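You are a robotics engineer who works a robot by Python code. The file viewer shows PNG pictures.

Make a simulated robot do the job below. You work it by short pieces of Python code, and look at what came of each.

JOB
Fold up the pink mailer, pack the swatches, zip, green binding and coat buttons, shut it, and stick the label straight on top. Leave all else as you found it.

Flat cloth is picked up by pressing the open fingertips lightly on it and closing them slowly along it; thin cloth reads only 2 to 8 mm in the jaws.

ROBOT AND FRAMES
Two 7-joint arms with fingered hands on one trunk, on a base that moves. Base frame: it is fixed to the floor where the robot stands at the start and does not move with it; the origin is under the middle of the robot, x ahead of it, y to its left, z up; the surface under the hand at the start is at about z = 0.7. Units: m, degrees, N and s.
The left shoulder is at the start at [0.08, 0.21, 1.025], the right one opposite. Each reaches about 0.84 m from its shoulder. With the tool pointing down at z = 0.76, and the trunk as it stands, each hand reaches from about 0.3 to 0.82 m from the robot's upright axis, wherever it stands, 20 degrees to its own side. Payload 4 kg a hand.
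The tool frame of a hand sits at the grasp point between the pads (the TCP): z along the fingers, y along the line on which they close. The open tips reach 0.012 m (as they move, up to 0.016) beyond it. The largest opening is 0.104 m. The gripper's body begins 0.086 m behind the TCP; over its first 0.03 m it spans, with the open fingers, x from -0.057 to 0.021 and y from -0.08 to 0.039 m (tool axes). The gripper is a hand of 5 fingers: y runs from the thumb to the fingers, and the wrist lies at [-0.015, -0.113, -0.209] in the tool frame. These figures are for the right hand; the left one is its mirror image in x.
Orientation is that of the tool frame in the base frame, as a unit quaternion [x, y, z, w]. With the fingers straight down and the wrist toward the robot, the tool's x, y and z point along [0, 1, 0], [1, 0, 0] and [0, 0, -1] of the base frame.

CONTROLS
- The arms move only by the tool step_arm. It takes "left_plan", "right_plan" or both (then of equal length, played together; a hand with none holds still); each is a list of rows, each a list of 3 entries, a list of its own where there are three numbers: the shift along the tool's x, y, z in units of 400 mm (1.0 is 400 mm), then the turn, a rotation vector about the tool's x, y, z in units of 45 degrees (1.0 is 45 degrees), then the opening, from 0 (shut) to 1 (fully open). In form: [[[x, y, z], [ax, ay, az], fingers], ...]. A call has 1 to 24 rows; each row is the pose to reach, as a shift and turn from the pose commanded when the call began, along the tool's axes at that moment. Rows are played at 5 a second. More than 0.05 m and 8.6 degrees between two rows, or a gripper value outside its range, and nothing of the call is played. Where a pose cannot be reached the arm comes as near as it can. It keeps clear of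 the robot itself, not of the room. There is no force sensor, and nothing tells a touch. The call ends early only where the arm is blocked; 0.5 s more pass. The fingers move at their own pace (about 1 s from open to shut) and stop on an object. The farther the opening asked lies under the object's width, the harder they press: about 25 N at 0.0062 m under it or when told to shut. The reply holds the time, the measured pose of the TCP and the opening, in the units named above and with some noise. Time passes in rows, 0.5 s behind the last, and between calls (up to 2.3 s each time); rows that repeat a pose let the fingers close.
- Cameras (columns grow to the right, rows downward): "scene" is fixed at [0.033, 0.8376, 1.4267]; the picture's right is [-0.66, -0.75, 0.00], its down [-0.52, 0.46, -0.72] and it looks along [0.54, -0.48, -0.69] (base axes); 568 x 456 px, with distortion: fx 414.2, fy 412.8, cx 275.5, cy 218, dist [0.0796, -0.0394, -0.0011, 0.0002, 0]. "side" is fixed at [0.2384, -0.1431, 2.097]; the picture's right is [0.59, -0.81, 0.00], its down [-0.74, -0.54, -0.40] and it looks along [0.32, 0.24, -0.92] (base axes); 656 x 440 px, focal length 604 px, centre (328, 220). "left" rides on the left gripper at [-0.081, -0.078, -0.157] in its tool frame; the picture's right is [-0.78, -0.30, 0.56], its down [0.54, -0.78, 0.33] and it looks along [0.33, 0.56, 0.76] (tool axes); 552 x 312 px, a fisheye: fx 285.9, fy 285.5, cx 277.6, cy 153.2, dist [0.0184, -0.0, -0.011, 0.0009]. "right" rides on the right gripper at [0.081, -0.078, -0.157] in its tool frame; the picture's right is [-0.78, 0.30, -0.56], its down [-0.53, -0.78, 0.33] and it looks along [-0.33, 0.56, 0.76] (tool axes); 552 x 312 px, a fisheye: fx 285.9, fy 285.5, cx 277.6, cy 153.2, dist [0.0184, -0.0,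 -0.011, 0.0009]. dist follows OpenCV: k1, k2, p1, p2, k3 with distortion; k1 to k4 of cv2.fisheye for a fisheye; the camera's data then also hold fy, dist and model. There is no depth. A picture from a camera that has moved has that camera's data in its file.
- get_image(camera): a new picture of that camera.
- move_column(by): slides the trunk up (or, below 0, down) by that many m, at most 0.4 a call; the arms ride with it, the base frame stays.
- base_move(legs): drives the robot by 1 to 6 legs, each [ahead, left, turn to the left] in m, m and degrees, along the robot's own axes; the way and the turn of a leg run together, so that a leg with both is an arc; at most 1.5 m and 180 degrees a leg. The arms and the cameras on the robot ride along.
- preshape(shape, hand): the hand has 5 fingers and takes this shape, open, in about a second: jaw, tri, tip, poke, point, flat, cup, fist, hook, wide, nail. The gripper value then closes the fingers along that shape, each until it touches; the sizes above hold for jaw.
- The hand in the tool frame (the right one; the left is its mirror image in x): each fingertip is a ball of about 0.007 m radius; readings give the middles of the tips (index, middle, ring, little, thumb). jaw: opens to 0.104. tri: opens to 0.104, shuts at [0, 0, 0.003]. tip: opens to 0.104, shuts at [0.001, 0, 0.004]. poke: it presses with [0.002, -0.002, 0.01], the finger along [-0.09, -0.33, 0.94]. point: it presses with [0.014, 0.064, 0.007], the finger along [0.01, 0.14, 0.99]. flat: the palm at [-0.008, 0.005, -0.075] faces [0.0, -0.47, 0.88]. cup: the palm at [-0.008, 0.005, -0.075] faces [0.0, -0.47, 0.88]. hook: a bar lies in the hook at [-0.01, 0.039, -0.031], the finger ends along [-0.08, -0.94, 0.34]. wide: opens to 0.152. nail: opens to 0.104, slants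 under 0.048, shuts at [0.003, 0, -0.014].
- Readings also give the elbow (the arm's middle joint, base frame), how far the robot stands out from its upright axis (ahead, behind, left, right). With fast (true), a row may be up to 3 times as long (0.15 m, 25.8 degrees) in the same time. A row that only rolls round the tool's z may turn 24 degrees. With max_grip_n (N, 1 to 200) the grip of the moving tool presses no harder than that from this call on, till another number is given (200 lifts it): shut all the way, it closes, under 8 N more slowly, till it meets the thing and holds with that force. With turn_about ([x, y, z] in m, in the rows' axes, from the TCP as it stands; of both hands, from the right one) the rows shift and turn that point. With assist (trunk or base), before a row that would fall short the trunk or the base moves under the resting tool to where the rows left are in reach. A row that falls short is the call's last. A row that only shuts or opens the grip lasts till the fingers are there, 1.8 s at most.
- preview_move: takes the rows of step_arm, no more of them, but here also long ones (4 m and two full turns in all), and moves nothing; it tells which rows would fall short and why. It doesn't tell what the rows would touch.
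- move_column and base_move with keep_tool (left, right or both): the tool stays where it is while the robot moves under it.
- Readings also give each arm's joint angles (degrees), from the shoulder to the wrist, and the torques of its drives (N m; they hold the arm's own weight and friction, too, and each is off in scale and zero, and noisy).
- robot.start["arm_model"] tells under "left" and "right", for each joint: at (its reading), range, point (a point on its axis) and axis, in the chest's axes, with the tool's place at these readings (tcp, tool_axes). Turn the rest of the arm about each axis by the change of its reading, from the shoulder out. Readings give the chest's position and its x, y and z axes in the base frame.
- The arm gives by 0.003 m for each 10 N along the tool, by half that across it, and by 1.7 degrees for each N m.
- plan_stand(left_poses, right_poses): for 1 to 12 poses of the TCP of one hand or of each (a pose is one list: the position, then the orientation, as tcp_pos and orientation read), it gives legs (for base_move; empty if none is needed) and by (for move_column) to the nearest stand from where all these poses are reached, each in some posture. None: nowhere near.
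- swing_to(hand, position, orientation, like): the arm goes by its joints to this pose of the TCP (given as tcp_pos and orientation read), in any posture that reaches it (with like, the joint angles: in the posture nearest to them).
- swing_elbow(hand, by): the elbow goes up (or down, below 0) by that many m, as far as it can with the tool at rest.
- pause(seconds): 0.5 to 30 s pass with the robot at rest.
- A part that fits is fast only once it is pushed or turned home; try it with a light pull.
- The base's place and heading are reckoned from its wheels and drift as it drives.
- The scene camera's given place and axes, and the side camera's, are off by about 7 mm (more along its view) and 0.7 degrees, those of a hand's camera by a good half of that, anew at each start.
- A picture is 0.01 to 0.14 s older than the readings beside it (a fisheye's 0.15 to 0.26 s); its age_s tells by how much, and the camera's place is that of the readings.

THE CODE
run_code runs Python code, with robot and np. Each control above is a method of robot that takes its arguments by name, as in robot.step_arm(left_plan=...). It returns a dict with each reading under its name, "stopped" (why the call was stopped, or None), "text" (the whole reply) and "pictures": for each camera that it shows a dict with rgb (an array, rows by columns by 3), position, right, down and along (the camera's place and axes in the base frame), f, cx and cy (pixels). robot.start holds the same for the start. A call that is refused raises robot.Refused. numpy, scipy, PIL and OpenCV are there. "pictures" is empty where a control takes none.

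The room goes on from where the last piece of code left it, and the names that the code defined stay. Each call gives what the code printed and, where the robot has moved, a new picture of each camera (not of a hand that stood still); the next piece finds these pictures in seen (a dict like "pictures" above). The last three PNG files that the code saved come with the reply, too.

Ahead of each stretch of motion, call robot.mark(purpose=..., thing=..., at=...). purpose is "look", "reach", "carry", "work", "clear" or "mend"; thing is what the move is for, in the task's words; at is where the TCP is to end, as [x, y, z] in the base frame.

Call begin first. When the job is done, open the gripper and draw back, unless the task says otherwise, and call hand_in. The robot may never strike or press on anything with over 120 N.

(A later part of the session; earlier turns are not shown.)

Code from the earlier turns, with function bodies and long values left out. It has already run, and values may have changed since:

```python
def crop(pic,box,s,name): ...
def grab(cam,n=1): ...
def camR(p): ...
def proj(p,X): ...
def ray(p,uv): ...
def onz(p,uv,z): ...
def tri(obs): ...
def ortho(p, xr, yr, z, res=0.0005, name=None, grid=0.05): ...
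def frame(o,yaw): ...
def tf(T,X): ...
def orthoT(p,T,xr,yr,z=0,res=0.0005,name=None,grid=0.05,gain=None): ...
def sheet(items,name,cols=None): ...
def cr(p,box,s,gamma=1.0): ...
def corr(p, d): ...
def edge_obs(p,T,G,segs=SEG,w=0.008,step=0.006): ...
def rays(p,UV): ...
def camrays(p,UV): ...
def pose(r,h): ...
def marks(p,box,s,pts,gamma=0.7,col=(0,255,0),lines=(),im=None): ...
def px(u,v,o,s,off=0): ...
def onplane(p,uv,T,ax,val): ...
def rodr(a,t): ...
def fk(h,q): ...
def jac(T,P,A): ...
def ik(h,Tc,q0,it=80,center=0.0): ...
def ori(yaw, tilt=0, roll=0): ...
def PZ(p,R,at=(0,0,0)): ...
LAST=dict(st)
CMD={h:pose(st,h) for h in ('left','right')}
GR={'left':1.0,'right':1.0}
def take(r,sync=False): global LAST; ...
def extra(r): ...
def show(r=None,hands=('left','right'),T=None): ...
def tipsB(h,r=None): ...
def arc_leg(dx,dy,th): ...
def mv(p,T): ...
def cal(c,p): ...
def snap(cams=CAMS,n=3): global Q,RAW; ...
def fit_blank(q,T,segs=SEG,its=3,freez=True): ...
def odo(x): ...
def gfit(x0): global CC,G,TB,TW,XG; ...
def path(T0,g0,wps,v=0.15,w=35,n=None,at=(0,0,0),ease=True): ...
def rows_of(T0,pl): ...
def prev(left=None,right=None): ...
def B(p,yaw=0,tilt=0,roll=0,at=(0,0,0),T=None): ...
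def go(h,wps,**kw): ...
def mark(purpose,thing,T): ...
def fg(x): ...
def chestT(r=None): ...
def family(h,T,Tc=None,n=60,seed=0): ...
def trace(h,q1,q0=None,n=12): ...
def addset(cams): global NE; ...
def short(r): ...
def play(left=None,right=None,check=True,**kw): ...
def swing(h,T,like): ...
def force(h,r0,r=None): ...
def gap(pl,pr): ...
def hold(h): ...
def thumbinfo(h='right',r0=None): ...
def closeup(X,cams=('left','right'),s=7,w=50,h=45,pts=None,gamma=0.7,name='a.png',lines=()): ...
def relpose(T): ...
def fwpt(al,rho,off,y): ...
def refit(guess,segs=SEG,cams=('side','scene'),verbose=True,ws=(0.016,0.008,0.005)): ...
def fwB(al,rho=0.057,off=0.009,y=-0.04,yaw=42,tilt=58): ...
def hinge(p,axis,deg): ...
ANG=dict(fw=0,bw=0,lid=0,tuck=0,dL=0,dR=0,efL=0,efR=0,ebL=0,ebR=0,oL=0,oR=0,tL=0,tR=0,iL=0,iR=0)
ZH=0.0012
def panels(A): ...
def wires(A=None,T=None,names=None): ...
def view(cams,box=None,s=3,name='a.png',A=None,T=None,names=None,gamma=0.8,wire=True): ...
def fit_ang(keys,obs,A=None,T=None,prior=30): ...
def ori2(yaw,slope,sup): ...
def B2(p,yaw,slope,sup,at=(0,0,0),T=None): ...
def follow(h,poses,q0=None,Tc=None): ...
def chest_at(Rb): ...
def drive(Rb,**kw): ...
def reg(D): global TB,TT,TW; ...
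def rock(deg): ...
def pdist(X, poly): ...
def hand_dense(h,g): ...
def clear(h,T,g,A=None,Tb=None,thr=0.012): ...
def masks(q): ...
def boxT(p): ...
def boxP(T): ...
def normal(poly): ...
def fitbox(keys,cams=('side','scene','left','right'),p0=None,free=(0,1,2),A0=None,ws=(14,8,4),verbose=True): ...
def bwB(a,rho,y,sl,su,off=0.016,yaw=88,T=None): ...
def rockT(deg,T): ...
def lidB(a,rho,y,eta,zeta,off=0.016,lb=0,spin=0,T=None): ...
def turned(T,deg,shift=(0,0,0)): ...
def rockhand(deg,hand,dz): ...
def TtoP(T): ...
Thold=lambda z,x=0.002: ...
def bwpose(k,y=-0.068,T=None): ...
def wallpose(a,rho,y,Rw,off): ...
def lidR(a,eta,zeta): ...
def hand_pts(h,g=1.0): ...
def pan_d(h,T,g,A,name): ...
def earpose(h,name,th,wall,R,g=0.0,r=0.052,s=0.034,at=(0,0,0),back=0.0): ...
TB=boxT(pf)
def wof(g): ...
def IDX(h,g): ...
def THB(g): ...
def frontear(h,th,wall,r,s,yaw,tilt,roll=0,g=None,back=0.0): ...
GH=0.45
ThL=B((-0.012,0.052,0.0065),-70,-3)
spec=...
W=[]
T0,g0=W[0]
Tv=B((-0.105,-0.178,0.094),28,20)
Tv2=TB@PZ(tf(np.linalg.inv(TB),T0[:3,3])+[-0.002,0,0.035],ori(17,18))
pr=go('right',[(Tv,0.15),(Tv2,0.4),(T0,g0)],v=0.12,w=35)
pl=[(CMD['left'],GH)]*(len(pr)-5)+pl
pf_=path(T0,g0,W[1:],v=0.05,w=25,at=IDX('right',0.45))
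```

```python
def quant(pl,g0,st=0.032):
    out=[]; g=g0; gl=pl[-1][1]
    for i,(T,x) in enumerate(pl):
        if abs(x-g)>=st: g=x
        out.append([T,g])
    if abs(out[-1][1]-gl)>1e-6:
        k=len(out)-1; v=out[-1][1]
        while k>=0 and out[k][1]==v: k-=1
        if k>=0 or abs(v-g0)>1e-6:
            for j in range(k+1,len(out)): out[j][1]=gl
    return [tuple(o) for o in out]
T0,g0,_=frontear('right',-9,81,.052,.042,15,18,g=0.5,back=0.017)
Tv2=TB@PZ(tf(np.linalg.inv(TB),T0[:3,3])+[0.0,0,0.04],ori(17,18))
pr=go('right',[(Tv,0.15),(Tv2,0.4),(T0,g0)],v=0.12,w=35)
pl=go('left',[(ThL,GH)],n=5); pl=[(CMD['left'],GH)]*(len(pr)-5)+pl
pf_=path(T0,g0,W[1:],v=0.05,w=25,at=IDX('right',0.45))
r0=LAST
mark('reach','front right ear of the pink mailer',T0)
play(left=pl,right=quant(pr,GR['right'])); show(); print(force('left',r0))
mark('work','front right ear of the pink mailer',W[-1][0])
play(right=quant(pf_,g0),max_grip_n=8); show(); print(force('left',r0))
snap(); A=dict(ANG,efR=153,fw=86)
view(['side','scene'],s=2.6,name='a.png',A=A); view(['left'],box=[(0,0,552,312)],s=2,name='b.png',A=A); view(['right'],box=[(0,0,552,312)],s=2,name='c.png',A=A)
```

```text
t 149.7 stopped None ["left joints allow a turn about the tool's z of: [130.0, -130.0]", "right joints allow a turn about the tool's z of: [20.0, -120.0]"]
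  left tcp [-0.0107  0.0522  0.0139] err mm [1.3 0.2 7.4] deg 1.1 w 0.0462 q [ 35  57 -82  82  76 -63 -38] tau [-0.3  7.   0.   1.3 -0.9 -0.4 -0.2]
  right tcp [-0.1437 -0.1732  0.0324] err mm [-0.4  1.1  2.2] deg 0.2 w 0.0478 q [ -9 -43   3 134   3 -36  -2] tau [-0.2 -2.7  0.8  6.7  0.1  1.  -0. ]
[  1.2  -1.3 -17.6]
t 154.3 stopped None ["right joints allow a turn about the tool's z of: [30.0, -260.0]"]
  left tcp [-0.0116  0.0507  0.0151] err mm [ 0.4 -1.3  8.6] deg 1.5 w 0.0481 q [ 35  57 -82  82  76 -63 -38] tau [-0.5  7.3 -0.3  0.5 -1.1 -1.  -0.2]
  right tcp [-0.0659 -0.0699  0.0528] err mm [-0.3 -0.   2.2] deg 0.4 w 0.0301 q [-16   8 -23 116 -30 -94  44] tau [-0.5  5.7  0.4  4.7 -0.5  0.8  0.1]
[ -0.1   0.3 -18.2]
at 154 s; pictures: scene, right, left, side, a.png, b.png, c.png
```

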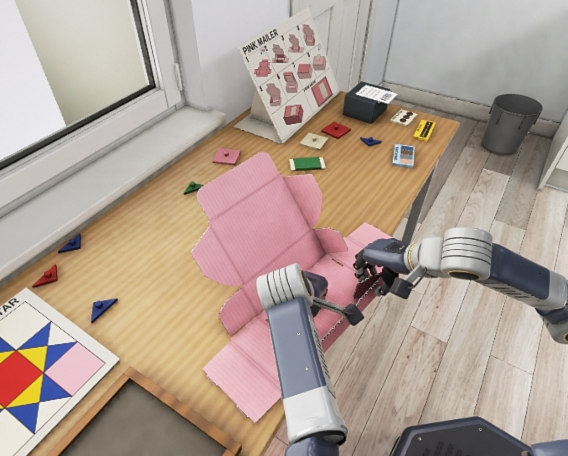

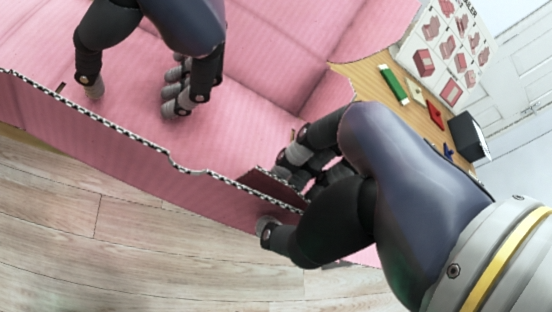

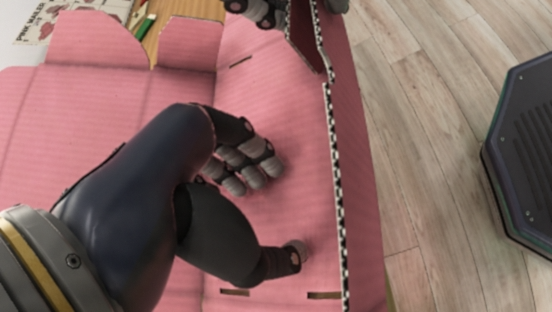

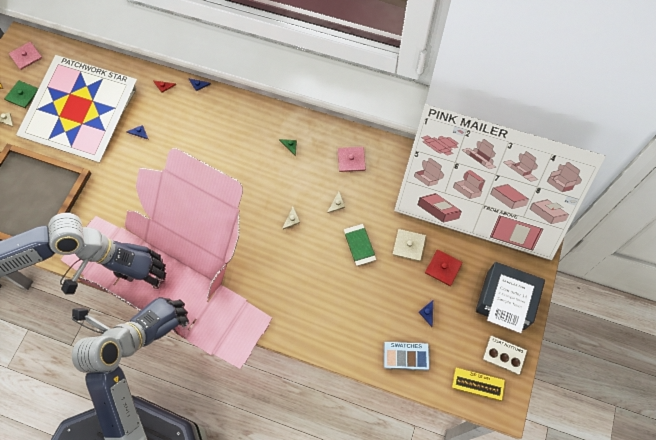

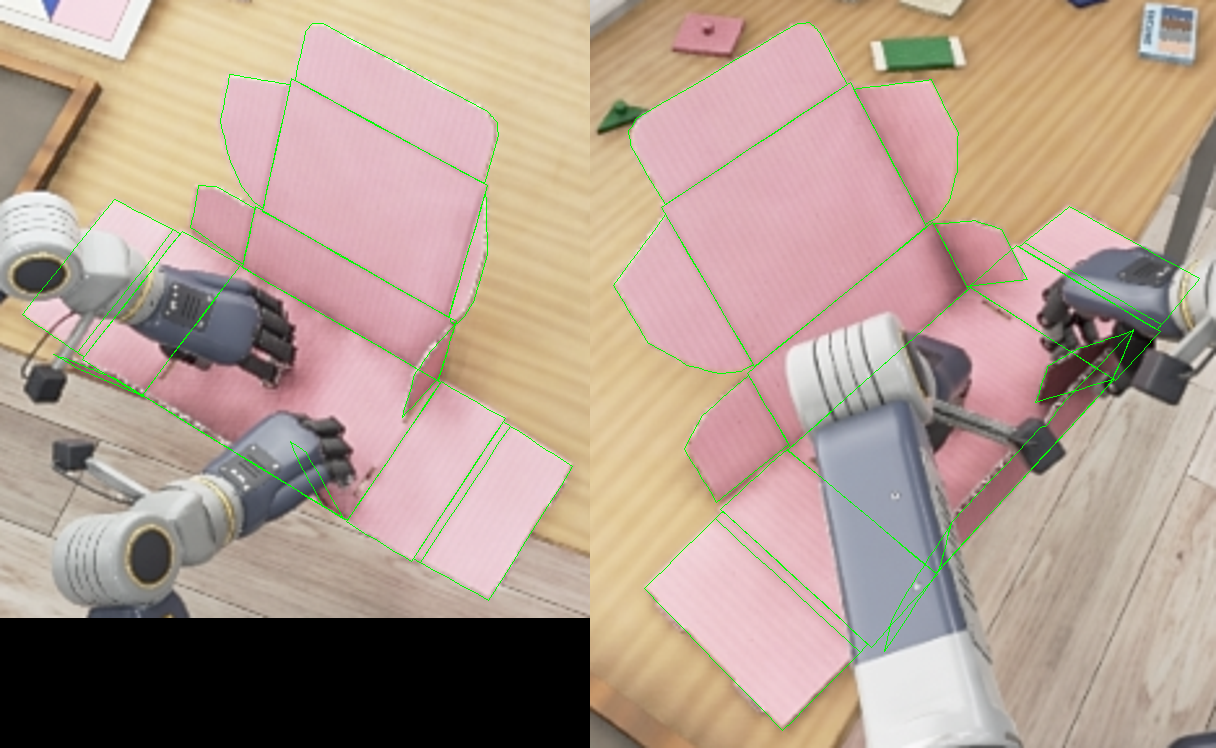

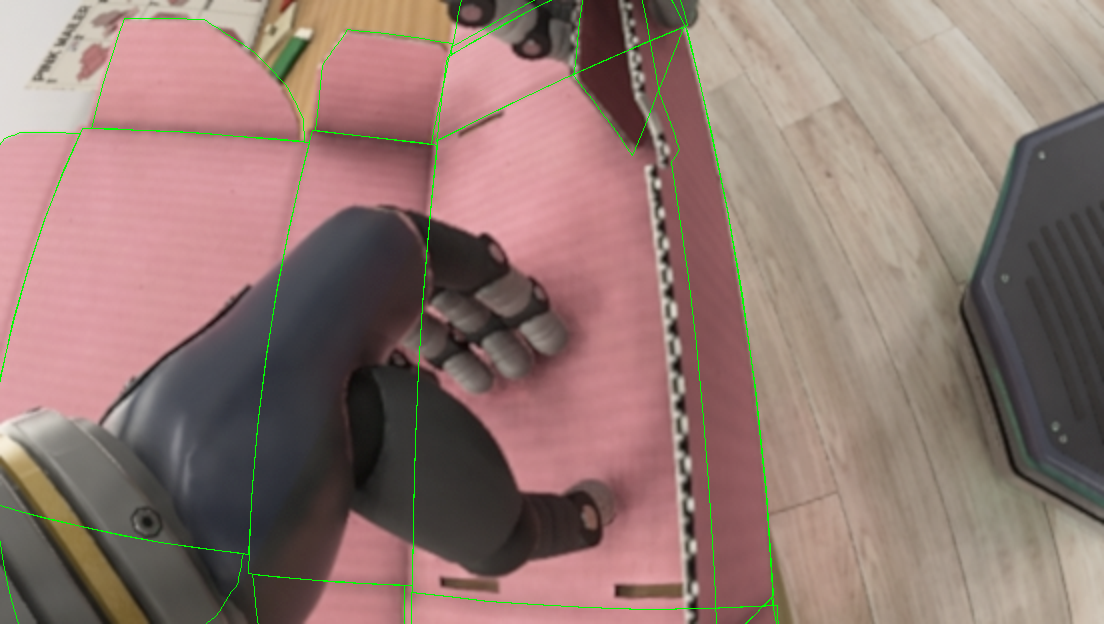

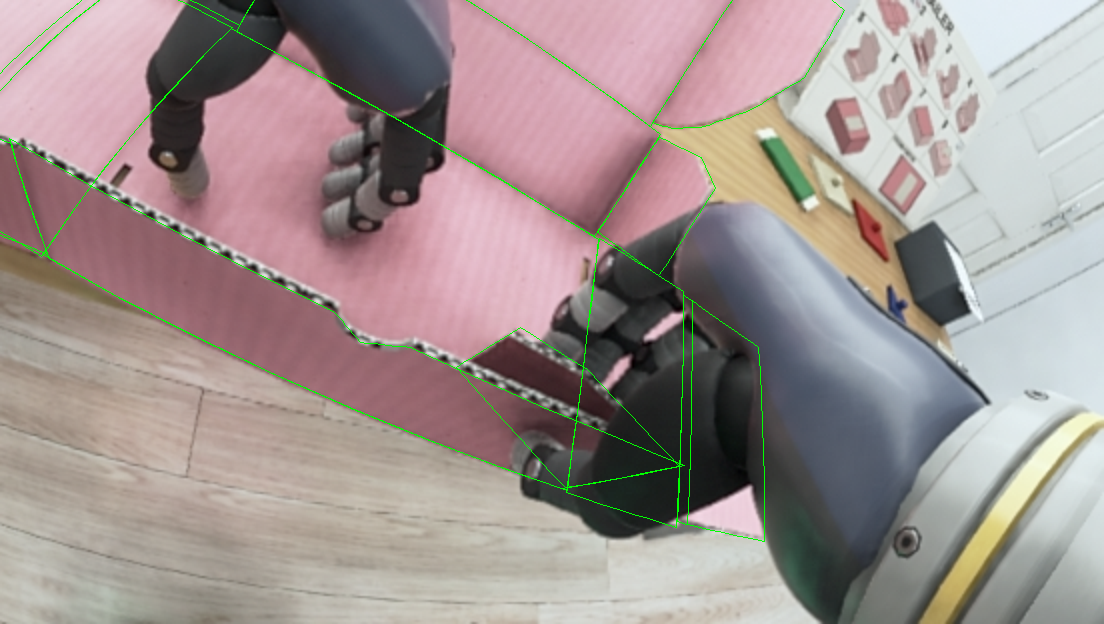

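```python
ANG.update(efR=83,fw=81)
def sideA(S,al,b1,b2=None):
    A=dict(ANG); A['o'+S]=al; A['t'+S]=b1; A['i'+S]=b1 if b2 is None else b2; return A
def beta(al,ri):
    M=0.3*al+0.7*min(al,33); b=0
    for i in range(20): b=M*(ri+0.004)/(ri+0.008*np.cos(np.radians(b))+0.07*np.cos(np.radians(2*b)))
    return b
def thumbpose(h,S,al,x,ri,R,g=1.0,b=None):
    sy=1 if S=='L' else -1; A=sideA(S,al,beta(al,ri) if b is None else b); M=panels(A)['i'+S][0]
    p0=tf(M,[x,sy*(0.194+ri),ZH]); m=-M[:3,2]; off=0.05
    for i in range(40):
        T=TB@PZ(p0+m*off,R,THB(g)); d,nm=pan_d(h,T,g,A,'i'+S)
        if d<0.0003: break
        off-=max(d*0.8,0.0003)
    return T,A,nm
SL=[]
for al,x,ri,yaw,tilt in [(0,-0.04,0.058,58,62),(12,-0.04,0.056,60,60),(28,-0.037,0.053,62,56),(48,-0.033,0.050,64,50),(68,-0.03,0.047,66,44),(86,-0.03,0.045,68,38)]:
    T,A,nm=thumbpose('right','R',al,x,ri,ori(yaw,tilt)); SL.append((T,1.0,A)); Tb=np.linalg.inv(TB)@T
    print(al,round(A['tR']),nm,'thumb',tf(Tb,THB(1)).round(3),'idx',tf(Tb,IDX('right',1)).round(3),clear('right',T,1,A,thr=0.012),gap([(CMD['left'],GH)],[(T,1)]))
Tb0=np.linalg.inv(TB)@SL[0][0]; t0=tf(Tb0,THB(1))
Ta=B(t0+[-0.008,-0.036,-0.002],56,62,at=THB(1)); Tu=B(t0+[-0.025,-0.036,0.035],45,52,at=THB(1)); Tw=B((-0.09,-0.21,0.04),18,28,at=THB(0.75))
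q=follow('right',[W[6][0],W[5][0],W[4][0],W[3][0],Tw,Tu,Ta]+[s[0] for s in SL])
for T,g in [(Tw,.75),(Tu,1),(Ta,1)]: print(clear('right',T,g))
```

```text
0 0 5 thumb [-0.04  -0.252 -0.027] idx [-0.015 -0.201  0.077] {'iR': (0, '5')} (np.float64(0.198), 0, 8, 0)
12 5 4-5 thumb [-0.04  -0.251  0.023] idx [-0.015 -0.195  0.126] {'iR': (0, '4-5')} (np.float64(0.205), 0, 8, 0)
28 13 4-5 thumb [-0.037 -0.223  0.076] idx [-0.011 -0.161  0.175] {'iR': (0, '4-5')} (np.float64(0.189), 0, 10, 0)
48 18 4 thumb [-0.033 -0.181  0.109] idx [-0.005 -0.109  0.2  ] {'iR': (0, '4')} (np.float64(0.16), 0, 10, 0)
68 21 4 thumb [-0.03  -0.136  0.122] idx [-0.    -0.054  0.204] {'iR': (0, '4')} (np.float64(0.115), 0, 12, 0)
86 24 4 thumb [-0.03  -0.093  0.117] idx [-0.    -0.004  0.19 ] {'iR': (0, '4')} (np.float64(0.067), 0, 12, 0)
[-14.   7. -22. 115. -30. -92.  43.] 0.0000 elbow [ 0.1  -0.21 -0.3 ]
[-13.   4. -21. 117. -31. -88.  41.] 0.0000 elbow [ 0.08 -0.22 -0.3 ]
[-11.  -1. -20. 119. -32. -83.  39.] 0.0000 elbow [ 0.06 -0.22 -0.3 ]
[ -8. -10. -16. 124. -27. -72.  30.] 0.0002 elbow [ 0.01 -0.23 -0.29]
[-13. -25.  21. 127.  30. -41. -23.] 0.0000 elbow [-0.06 -0.24 -0.27]
[-40. -17.  75.  92. 106. -73. -92.] 0.0000 elbow [-0.   -0.26 -0.29]
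[ -76.  -20.  103.   68.  121.  -86. -107.] 0.0001 elbow [ 0.04 -0.3  -0.28]
[ -77.  -18.  101.   71.  119.  -83. -107.] 0.0000 elbow [ 0.04 -0.29 -0.29]
[-76. -20. 101.  81. 118. -80. -96.] 0.0000 elbow [ 0.04 -0.3  -0.28]
[-80. -23. 100.  93. 114. -73. -84.] 0.0000 elbow [ 0.04 -0.32 -0.28]
[-90. -29. 100. 102. 108. -62. -71.] 0.0000 elbow [ 0.06 -0.35 -0.26]
[-102.  -36.  100.  106.  100.  -53.  -59.] 0.0000 elbow [ 0.09 -0.38 -0.25]
[-107.  -51.   91.  106.   98.  -38.  -48.] 0.0423 elbow [ 0.13 -0.44 -0.19]
{}
{}
{}
at 154 s; pictures: none, as the robot has not moved
```

```python
SL=[]
for al,x,ri,yaw,tilt in [(0,-0.04,0.060,42,62),(12,-0.04,0.058,43,58),(28,-0.04,0.055,45,50),(48,-0.038,0.051,47,40),(68,-0.036,0.047,50,30),(86,-0.036,0.045,52,22)]:
    T,A,nm=thumbpose('right','R',al,x,ri,ori(yaw,tilt)); SL.append((T,1.0,A)); Tb=np.linalg.inv(TB)@T
    print(al,round(A['tR']),nm,'thumb',tf(Tb,THB(1)).round(3),'idx',tf(Tb,IDX('right',1)).round(3),clear('right',T,1,A,thr=0.02),gap([(CMD['left'],GH)],[(T,1)]))
Tb0=np.linalg.inv(TB)@SL[0][0]; t0=tf(Tb0,THB(1))
Ta=B(t0+[-0.014,-0.030,0.0],40,62,at=THB(1)); Tu=B(t0+[-0.035,-0.030,0.04],30,50,at=THB(1)); Tw=B((-0.10,-0.20,0.038),10,26,at=THB(0.75))
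q=follow('right',[W[6][0],W[5][0],W[4][0],W[3][0],Tw,Tu,Ta]+[s[0] for s in SL])
rel=go('right',[W[6],W[5],W[4],(W[3][0],0.6)],v=0.06,w=30)
mv_=path(W[3][0],0.6,[(Tw,0.8),(Tu,1),(Ta,1),(SL[0][0],1)],v=0.12,w=35,at=THB(1))
for T,g in mv_: print(tf(np.linalg.inv(TB)@T,THB(g)).round(3),clear('right',T,g,thr=0.008))
lf=path(SL[0][0],1,[(s[0],1) for s in SL[1:]],v=0.07,w=25,at=THB(1)); print(len(rel),len(mv_),len(lf))
allp=rel[::3]+mv_[::2]+lf[::2]+[lf[-1]]
print(robot.preview_move(right_plan=rows_of(CMD['right'],allp))['text'][:400])
```

```text
0 0 5 thumb [-0.04  -0.254 -0.029] idx [-0.002 -0.212  0.076] {'iR': (0, '5')} (np.float64(0.206), 0, 8, 0)
12 6 5 thumb [-0.04  -0.253  0.022] idx [ 0.003 -0.205  0.123] {'iR': (0, '5')} (np.float64(0.212), 0, 8, 0)
28 13 4-5 thumb [-0.04  -0.226  0.077] idx [ 0.01  -0.167  0.167] {'iR': (0, '4-5')} (np.float64(0.193), 0, 10, 0)
48 18 4 thumb [-0.038 -0.181  0.11 ] idx [ 0.02  -0.11   0.186] {'iR': (0, '4')} (np.float64(0.155), 0, 10, 0)
68 21 4 thumb [-0.036 -0.136  0.122] idx [ 0.026 -0.053  0.18 ] {'iR': (0, '4')} (np.float64(0.104), 0, 12, 0)
86 24 4 thumb [-0.036 -0.093  0.117] idx [ 0.027 -0.002  0.161] {'iR': (0, '4')} (np.float64(0.053), 0, 12, 0)
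[-14.   7. -22. 115. -30. -92.  43.] 0.0000 elbow [ 0.1  -0.21 -0.3 ]
[-13.   4. -21. 117. -31. -88.  41.] 0.0000 elbow [ 0.08 -0.22 -0.3 ]
[-11.  -1. -20. 119. -32. -83.  39.] 0.0000 elbow [ 0.06 -0.22 -0.3 ]
[ -8. -10. -16. 124. -27. -72.  30.] 0.0002 elbow [ 0.01 -0.23 -0.29]
[ -8. -26.   8. 129.   5. -40.  -2.] 0.0001 elbow [-0.07 -0.23 -0.26]
[-70. -66.  42. 104.  40.  31.   7.] 0.0007 elbow [-0.03 -0.47 -0.11]
[-83. -61.  40.  80.  33.  59.  16.] 0.0001 elbow [ 0.03 -0.48 -0.13]
[-87. -58.  42.  81.  33.  56.  15.] 0.0000 elbow [ 0.05 -0.47 -0.15]
[-84. -66.  46.  93.  32.  45.  19.] 0.0002 elbow [ 0.04 -0.49 -0.11]
[-81. -66.  59. 108.   9.  23.  43.] 0.0015 elbow [ 0.02 -0.48 -0.11]
[-95. -66.  66. 116.  -3.   3.  68.] 0.0624 elbow [ 0.08 -0.49 -0.12]
[-107.  -66.   81.  117.   60.  -26.    4.] 0.0009 elbow [ 0.14 -0.48 -0.12]
[-107.  -59.   90.  115.   53.  -44.   10.] 0.1182 elbow [ 0.13 -0.46 -0.16]
[-0.105 -0.148  0.035] {}
[-0.105 -0.164  0.037] {}
[-0.104 -0.18   0.037] {}
[-0.103 -0.197  0.037] {}
[-0.1   -0.216  0.036] {}
[-0.095 -0.238  0.033] {}
[-0.089 -0.26   0.027] {}
[-0.083 -0.276  0.02 ] {}
[-0.076 -0.284  0.012] {}
[-0.067 -0.284 -0.003] {}
[-0.06  -0.284 -0.022] {}
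[-0.053 -0.284 -0.029] {}
[-0.047 -0.273 -0.029] {}
[-0.04  -0.254 -0.029] {'iR': (0, '5')}
7 14 23
right hand would fall short: row 21, 22, 23 (row 21: joint 1, 7 at its end (1 is at the shoulder); short by 0.022 m and 4.0 degrees; another posture of the arm reaches the last pose; with assist the robot looks for a place from which the rows are in reach)
right fingertips at the last pose, as now bent (base frame): [[0.364, 0.391, 0.847], [0.379, 0.384, 0.848], [0.39, 0.371, 0.848], [0.402, 0.36,
at 154 s; pictures: scene, side
```

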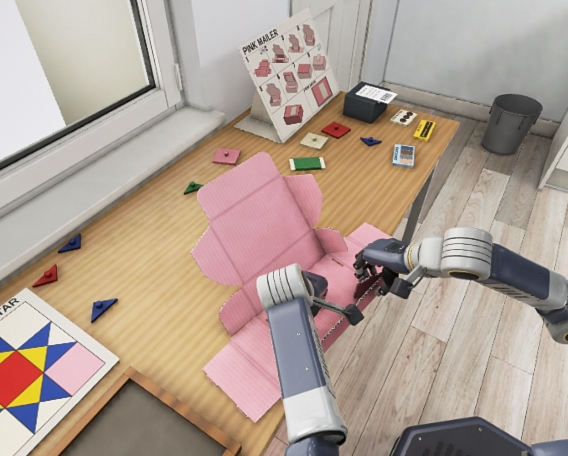

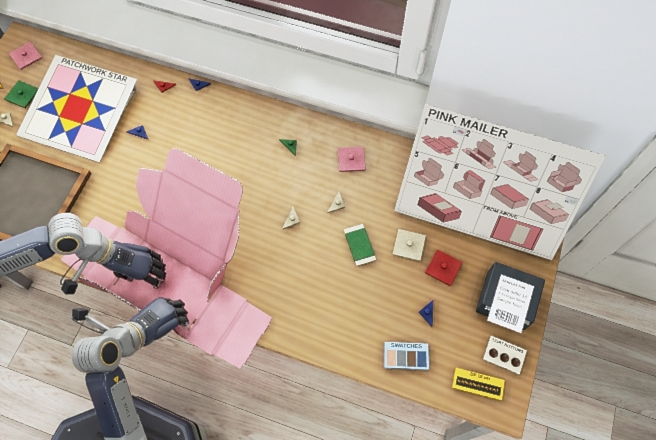

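```python
def prev(h,pl,n=24):
    idx=np.unique(np.linspace(0,len(pl)-1,min(n,len(pl))).round().astype(int))
    t=robot.preview_move(**{h+'_plan':rows_of(CMD[h],[pl[i] for i in idx])})['text']; return t.split('\n')[0][:260]
print(robot.start['arm_model']['right'] if 0 else [j['range'] for j in robot.start['arm_model']['right']['joints']] if 'joints' in robot.start['arm_model']['right'] else list(robot.start['arm_model']['right'].keys()))
def mk(prof):
    SL=[]
    for (al,x,ri),(yaw,tilt) in zip([(0,-0.04,0.060),(12,-0.04,0.058),(28,-0.04,0.055),(48,-0.038,0.051),(68,-0.036,0.047),(86,-0.036,0.045)],prof):
        T,A,nm=thumbpose('right','R',al,x,ri,ori(yaw,tilt)); SL.append((T,1.0,A))
    t0=tf(np.linalg.inv(TB)@SL[0][0],THB(1)); y0,tl=prof[0]
    Ta=B(t0+[-0.008,-0.030,0.0],y0,tl,at=THB(1)); Tu=B(t0+[-0.03,-0.032,0.045],y0-6,tl-22,at=THB(1)); Tw=B((-0.095,-0.21,0.04),28,16,at=THB(0.75))
    mv_=path(W[3][0],0.6,[(Tw,0.8),(Tu,1),(Ta,1),(SL[0][0],1)],v=0.12,w=35,at=THB(1))
    lf=path(SL[0][0],1,[(s[0],1) for s in SL[1:]],v=0.07,w=25,at=THB(1))
    return SL,mv_,lf,[Tw,Tu,Ta]
for prof in [[(60,58),(61,54),(62,44),(62,32),(62,20),(62,10)],[(68,58),(68,54),(68,44),(66,32),(64,20),(62,8)],[(55,58),(55,54),(55,44),(55,32),(55,20),(55,8)]]:
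    SL,mv_,lf,V=mk(prof); print(prof[0],prev('right',rel+mv_+lf)); follow('right',[W[3][0]]+V+[s[0] for s in SL]); print([clear('right',s[0],1,s[2],thr=0.01) for s in SL[-2:]],gap([(CMD['left'],GH)],lf))
```

```text
['at', 'range', 'point', 'axis', 'slides', 'tcp', 'tool_axes']
(60, 58) every row is in reach
[ -7. -10. -17. 124. -27. -72.  30.] 0.0000 elbow [ 0.01 -0.23 -0.29]
[  1. -10.  14. 125.  31. -70. -33.] 0.0000 elbow [ 0.01 -0.21 -0.29]
[ 13.   6.  34.  98.  71. -99. -79.] 0.0001 elbow [ 0.09 -0.2  -0.3 ]
[  19.   12.   38.   69.   84. -109. -100.] 0.0002 elbow [ 0.13 -0.22 -0.3 ]
[  14.    9.   37.   72.   87. -102. -100.] 0.0000 elbow [ 0.11 -0.21 -0.3 ]
[  12.   10.   36.   84.   86. -102.  -88.] 0.0002 elbow [ 0.12 -0.21 -0.3 ]
[  8.  12.  31.  99.  77. -99. -72.] 0.0000 elbow [ 0.12 -0.21 -0.3 ]
[  2.  17.  24. 108.  61. -97. -57.] 0.0000 elbow [ 0.15 -0.21 -0.29]
[ -5.  23.  15. 109.  44. -98. -45.] 0.0000 elbow [ 0.18 -0.2  -0.28]
[-12.  28.   8. 105.  31. -98. -37.] 0.0000 elbow [ 0.2  -0.18 -0.27]
[{'iR': (0, '4')}, {'iR': (0, '4')}] (np.float64(0.026), 21, 12, 0)
(68, 58) every row is in reach
[ -7. -10. -17. 124. -27. -72.  30.] 0.0000 elbow [ 0.01 -0.23 -0.29]
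[  1. -10.  14. 125.  31. -70. -33.] 0.0000 elbow [ 0.01 -0.21 -0.29]
[  15.   11.   34.   94.   70. -108.  -82.] 0.0000 elbow [ 0.12 -0.21 -0.3 ]
[  26.   17.   31.   63.   81. -115. -100.] 0.0009 elbow [ 0.15 -0.23 -0.29]
[  21.   15.   30.   66.   84. -110. -100.] 0.0000 elbow [ 0.14 -0.22 -0.29]
[  19.   14.   29.   79.   85. -108.  -88.] 0.0002 elbow [ 0.14 -0.22 -0.3 ]
[  14.   15.   25.   95.   78. -104.  -73.] 0.0000 elbow [ 0.14 -0.22 -0.29]
[  7.  18.  18. 106.  64. -99. -58.] 0.0000 elbow [ 0.15 -0.21 -0.29]
[ -1.  23.  10. 108.  47. -98. -45.] 0.0000 elbow [ 0.18 -0.21 -0.28]
[ -8.  29.   2. 104.  32. -99. -34.] 0.0000 elbow [ 0.21 -0.19 -0.27]
[{'iR': (0, '4')}, {'iR': (0, '4')}] (np.float64(0.024), 21, 12, 0)
(55, 58) every row is in reach
[ -7. -10. -17. 124. -27. -72.  30.] 0.0000 elbow [ 0.01 -0.23 -0.29]
[  1. -10.  14. 125.  31. -70. -33.] 0.0000 elbow [ 0.01 -0.21 -0.29]
[ 13.   2.  34. 101.  72. -92. -78.] 0.0000 elbow [ 0.08 -0.2  -0.3 ]
[  18.    8.   38.   73.   87. -103. -100.] 0.0002 elbow [ 0.11 -0.21 -0.3 ]
[  12.    5.   36.   75.   91.  -96. -100.] 0.0000 elbow [ 0.09 -0.2  -0.3 ]
[ 11.   5.  35.  88.  88. -94. -88.] 0.0000 elbow [ 0.09 -0.2  -0.3 ]
[  7.   7.  31. 104.  77. -90. -70.] 0.0000 elbow [ 0.1 -0.2 -0.3]
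[  1.  13.  23. 112.  58. -90. -53.] 0.0000 elbow [ 0.13 -0.2  -0.3 ]
[ -6.  21.  15. 112.  40. -93. -40.] 0.0000 elbow [ 0.17 -0.2  -0.29]
[-13.  28.   7. 106.  25. -97. -31.] 0.0000 elbow [ 0.2  -0.18 -0.27]
[{'iR': (0, '4')}, {'iR': (0, '4')}] (np.float64(0.035), 22, 12, 0)
at 154 s; pictures: scene, side
```

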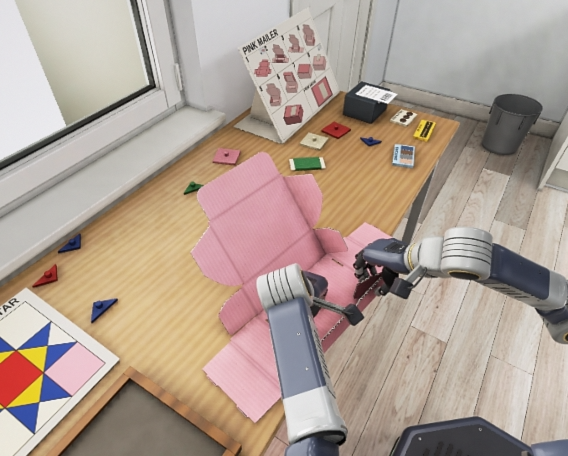

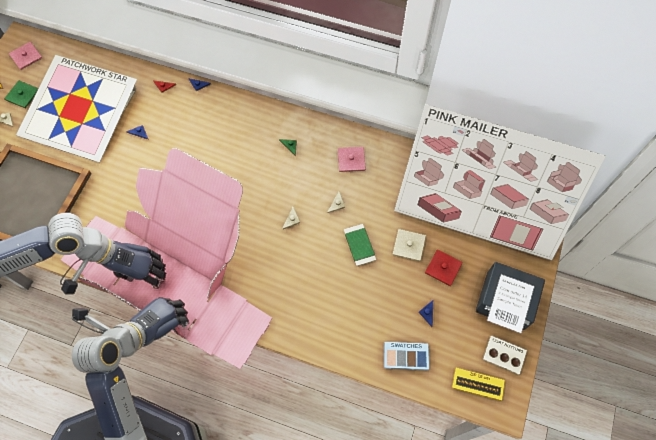

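```python
SL,mv_,lf,V=mk([(55,58),(55,54),(55,44),(55,33),(55,23),(55,14)])
print([clear('right',T,g,thr=0.003) for T,g in mv_], gap([(CMD['left'],GH)],lf))
mark('clear','front right ear of the pink mailer',W[3][0])
play(right=quant(rel,GR['right']),max_grip_n=25)
mark('reach','right side wall of the pink mailer',SL[0][0])
play(right=quant(mv_,GR['right'])); show()
snap(); p,A=fitbox(['efR','fw','bw'],A0=ANG)
view(['side','scene'],s=2.6,name='a.png',A=A,T=boxT(p)); view(['right'],box=[(0,0,552,312)],s=2,name='c.png',A=A,T=boxT(p)); print(boxP(TB))
```

```text
[{}, {}, {}, {}, {}, {}, {}, {}, {}, {}, {}, {}, {}, {}, {}, {'iR': (0, '5')}] (np.float64(0.04), 22, 12, 0)
t 160.7 stopped None ["right joints allow a turn about the tool's z of: [190.0, -100.0]"]
  left tcp [-0.0101  0.0499  0.0147] err mm [ 1.9 -2.1  8.2] deg 1.5 w 0.0478 q [ 35  57 -82  82  76 -63 -38] tau [ 0.1  7.5 -0.6  0.6 -1.4 -1.1 -0.2]
  right tcp [-0.0223 -0.2301  0.0227] err mm [ 0.4 -0.8 -0.4] deg 0.2 w 0.0953 q [  14    5   34   75   91  -96 -100] tau [-0.3  5.4  0.4  5.1  1.2 -0.2  0. ]
pose [ -0.1321  -0.02   -10.5691   0.       0.       0.    ] {'efR': (71.7, 6), 'fw': (86.3, 60), 'bw': (50.4, 13)} n {'side': 176, 'scene': 199, 'left': 58, 'right': 126} med 0.58
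[ -0.1321  -0.0199 -10.7166   0.       0.       0.    ]
at 161 s; pictures: scene, right, side, a.png, c.png
```

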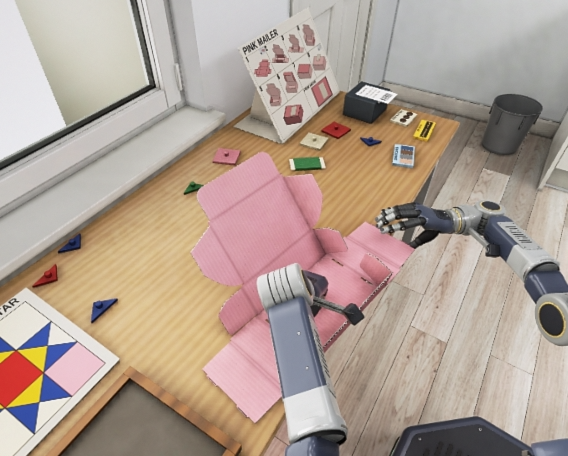

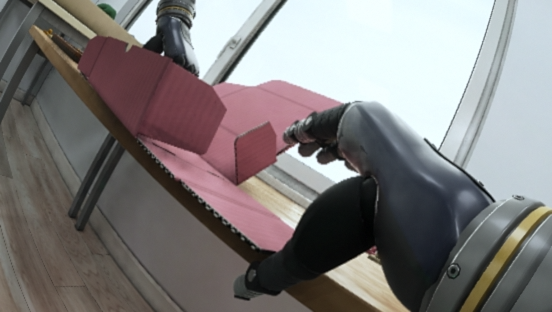

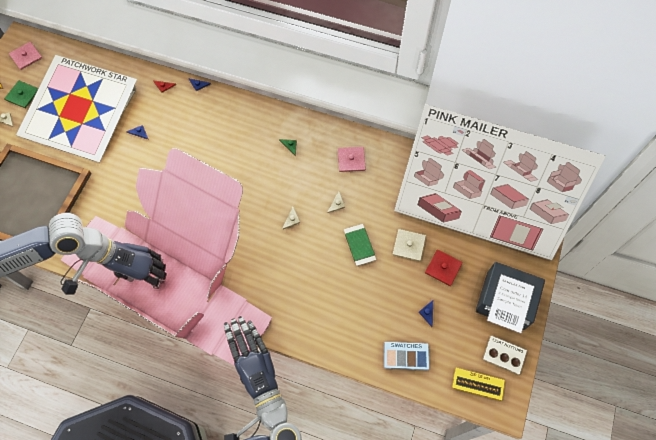

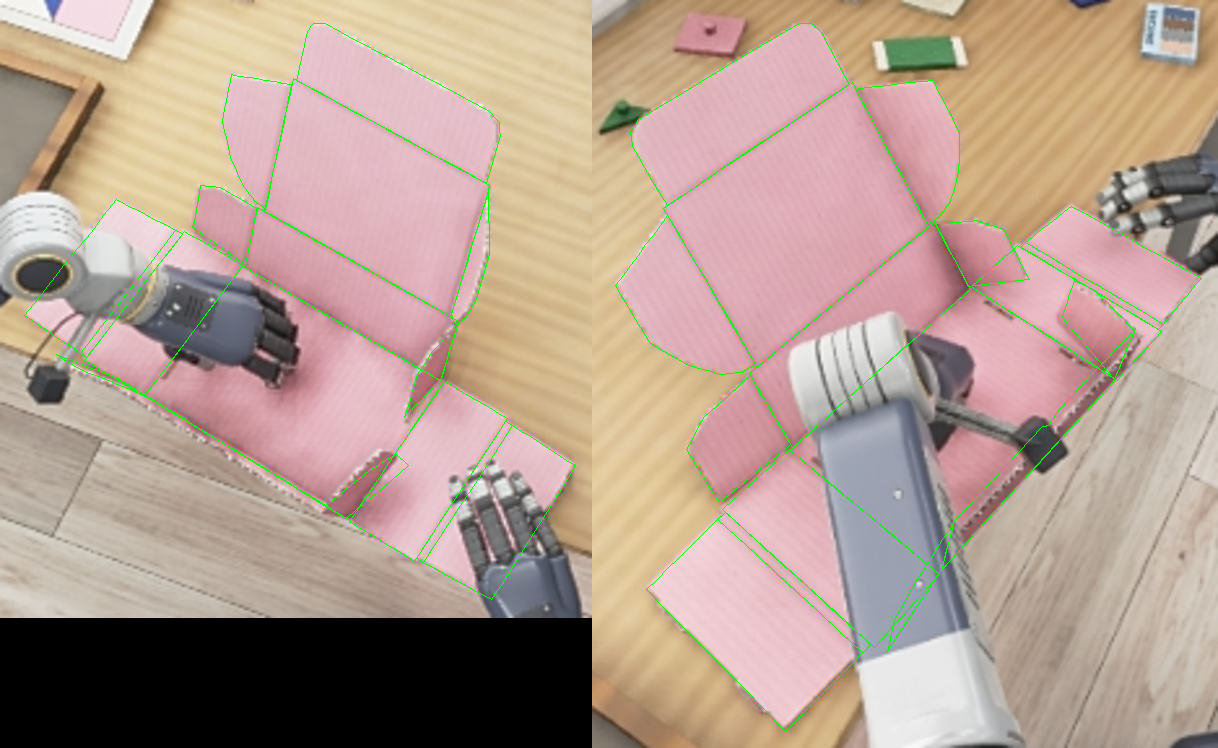

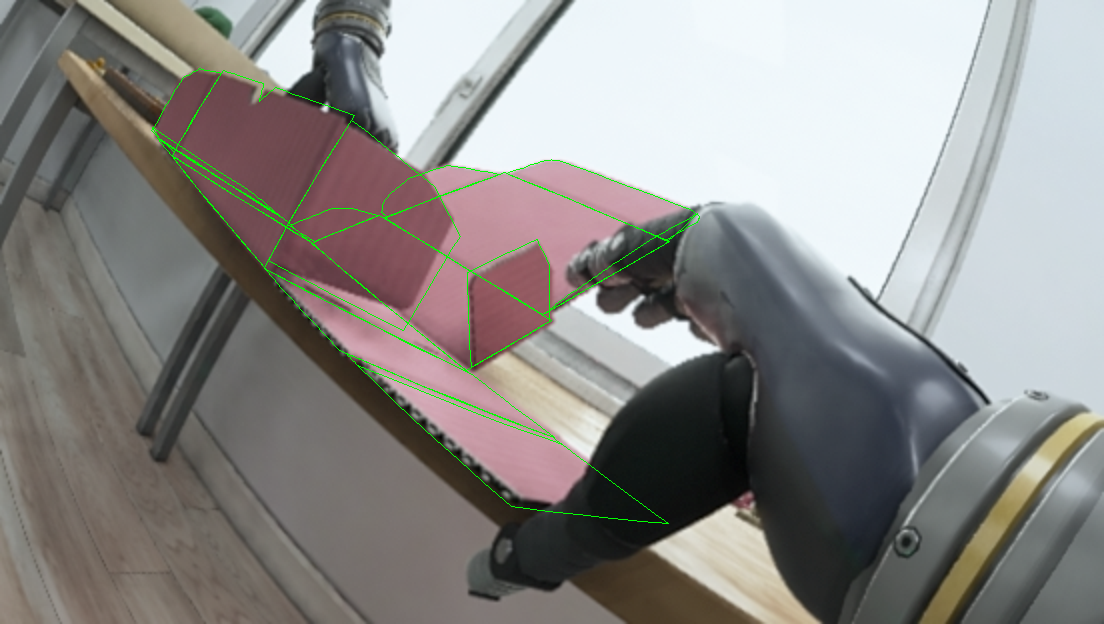

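```python
mark('work','right side wall of the pink mailer',SL[-1][0])
play(right=lf); show(); print(force('left',r0))
snap(); ANG.update(efR=88,ebR=90); A=dict(ANG,oR=86,tR=24,iR=24)
view(['side','scene'],s=2.6,name='a.png',A=A); view(['left'],box=[(0,0,552,312)],s=2,name='b.png',A=A); view(['right'],box=[(0,0,552,312)],s=2,name='c.png',A=A)
```

```text
t 166.2 stopped None ["right joints allow a turn about the tool's z of: [240.0, -180.0]"]
  left tcp [-0.0101  0.0501  0.0148] err mm [ 1.9 -1.9  8.3] deg 1.5 w 0.0474 q [ 35  57 -82  82  77 -63 -38] tau [-0.2  7.4 -0.6  0.5 -1.2 -1.1 -0.2]
  right tcp [-0.0015 -0.0457  0.136 ] err mm [1.4 0.2 2.2] deg 0.4 w 0.0915 q [-10  24   6 109  31 -93 -32] tau [-1.6  8.8 -0.1  3.8  0.9  1.1  0.1]
[ -0.3   1.  -18.6]
at 168 s; pictures: scene, right, side, a.png, b.png, c.png
```

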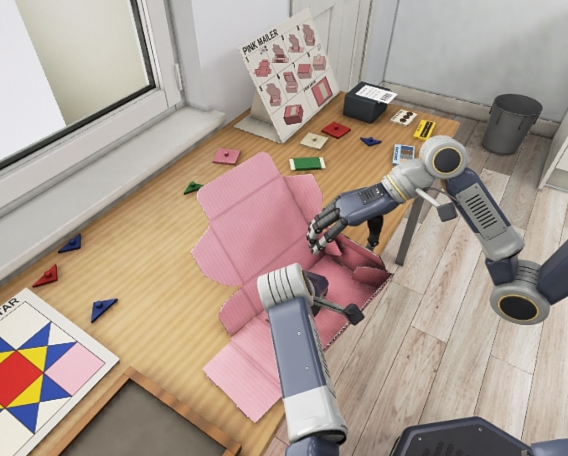

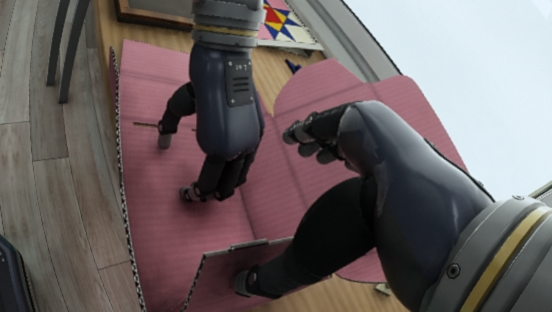

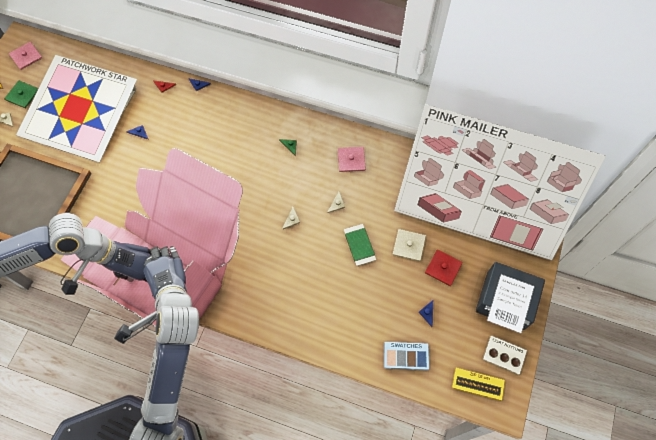

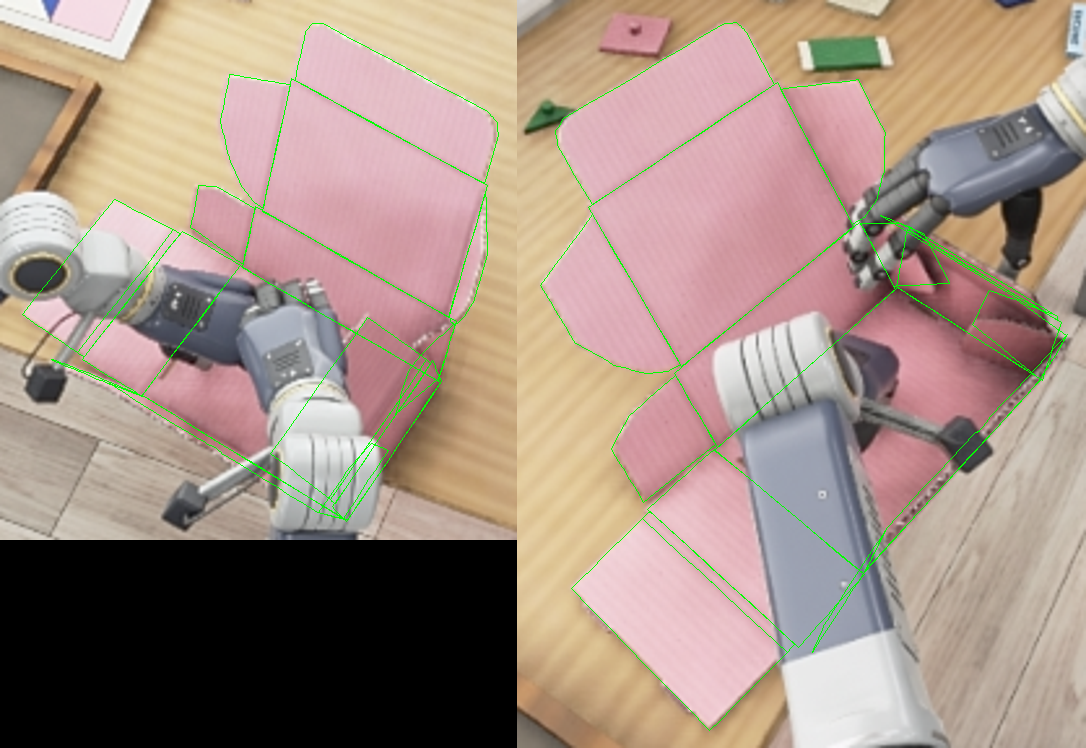

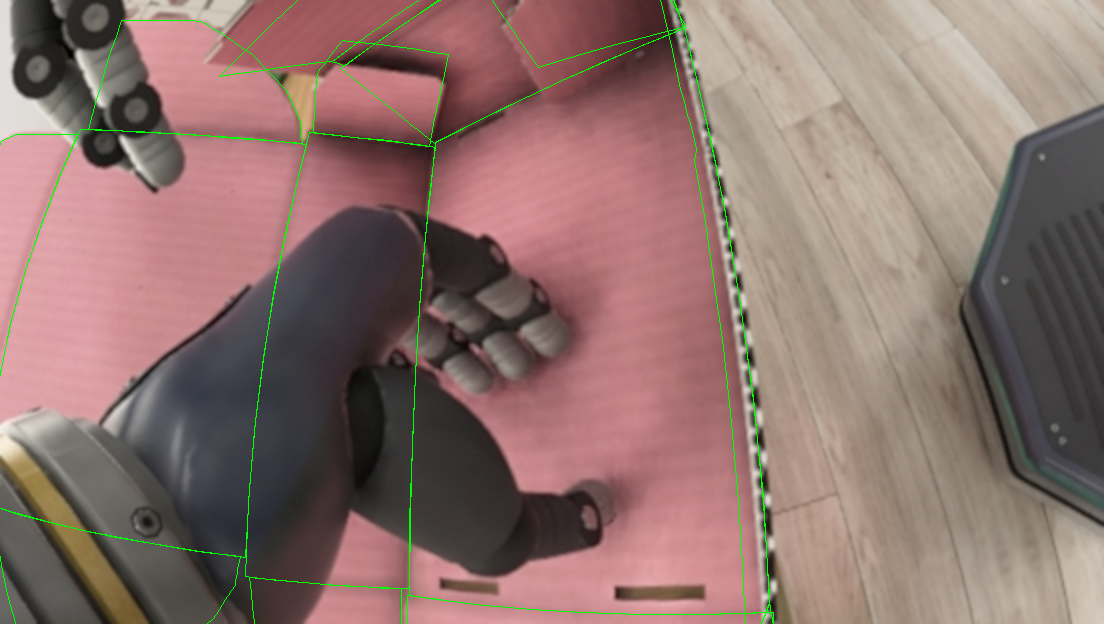

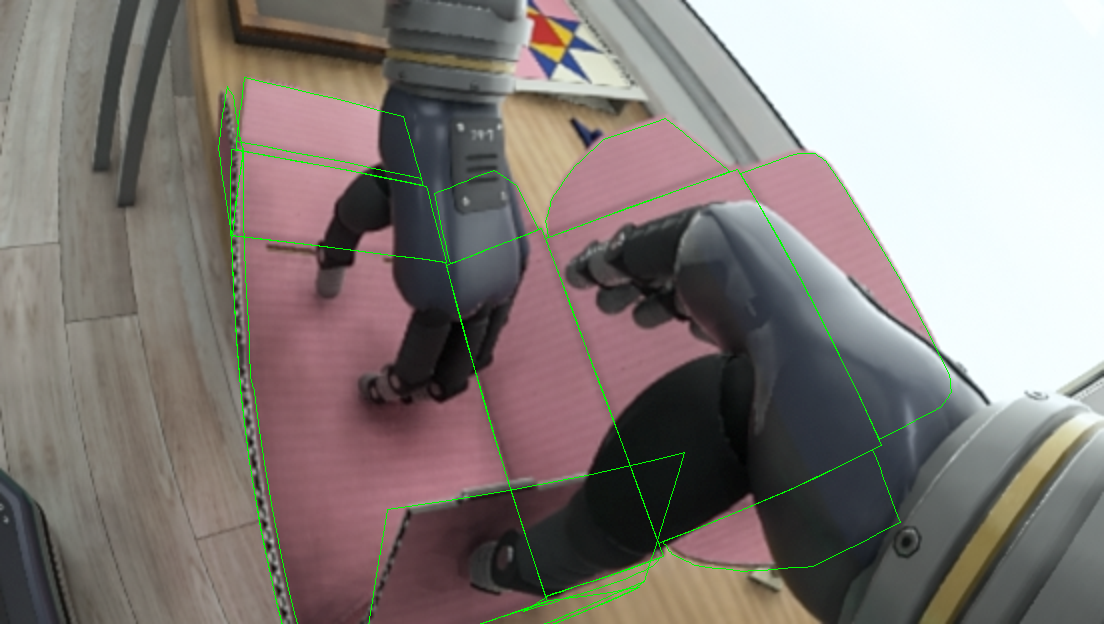

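```python
sheet([marks(Q['scene'],(310,200,410,300),6,[],0.7),marks(Q['left'],(90,0,380,70),2.5,[],0.6)],'a.png')
sheet([marks(Q['side'],(100,240,240,340),7,[],0.7)],'b.png')
```

```text
at 168 s; pictures: a.png, b.png
```

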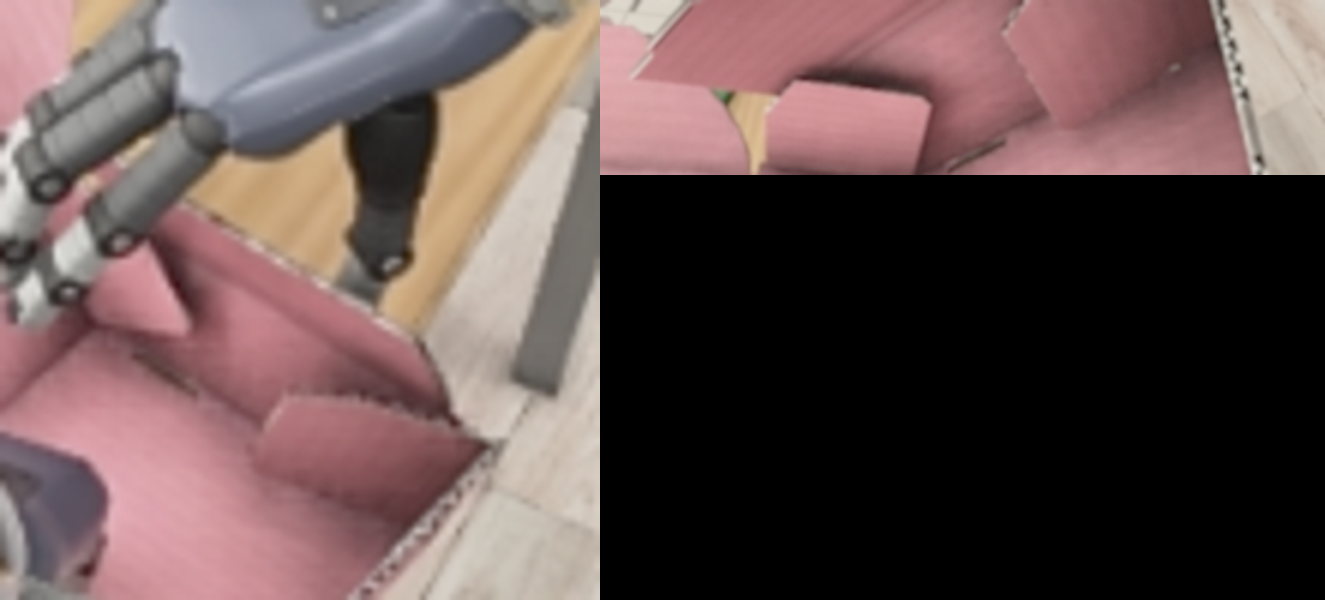

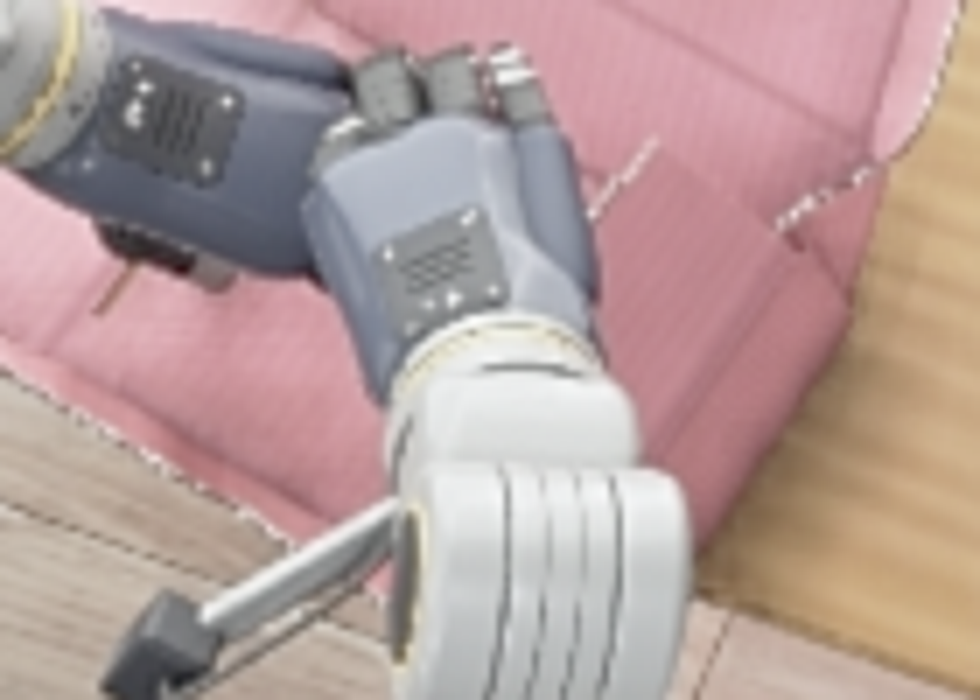

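```python
A0=dict(ANG,oR=98,tR=15,iR=15,efR=105,ebR=100)
o=[('side','iR',2,None,np.array([194,260.])),('side','oR',2,None,np.array([214.3,275.7])),('left','iR',2,None,np.array([104.8,31.2])),
('left','efR',1,None,np.array([274.8,51.2])),('left','efR',2,None,np.array([252,12.8])),('left','ebR',1,None,np.array([222.8,40.])),
('scene','efR',1,None,np.array([352,278.])),('scene','efR',2,None,np.array([357.5,266.3])),('scene','ebR',1,None,np.array([341.7,255.5])),('scene','fw',1,None,np.array([393.3,274.2])),
('left','fw',4,5,np.array([378,200.])),('left','fw',1,2,np.array([348,50.]))]
A1=fit_ang(['oR','tR','iR','efR','ebR','fw'],o,A0); A=dict(ANG,**A1)
view(['side','scene'],box=[(100,220,250,350),(290,180,420,320)],s=4.5,name='a.png',A=A)
```

```text
{'oR': np.float64(92.0), 'tR': np.float64(-9.3), 'iR': np.float64(43.9), 'efR': np.float64(116.0), 'ebR': np.float64(103.0), 'fw': np.float64(77.3)} [-0.6  0.2  1.   0.  -0.5 -0.  -0.2  2.8 -1.8 -0.3 -1.  -0.1 -2.  -0.9 -0.  -1.2  0.3  0.1  1.  -1.7 -1.3  2.8]
at 168 s; pictures: a.png
```

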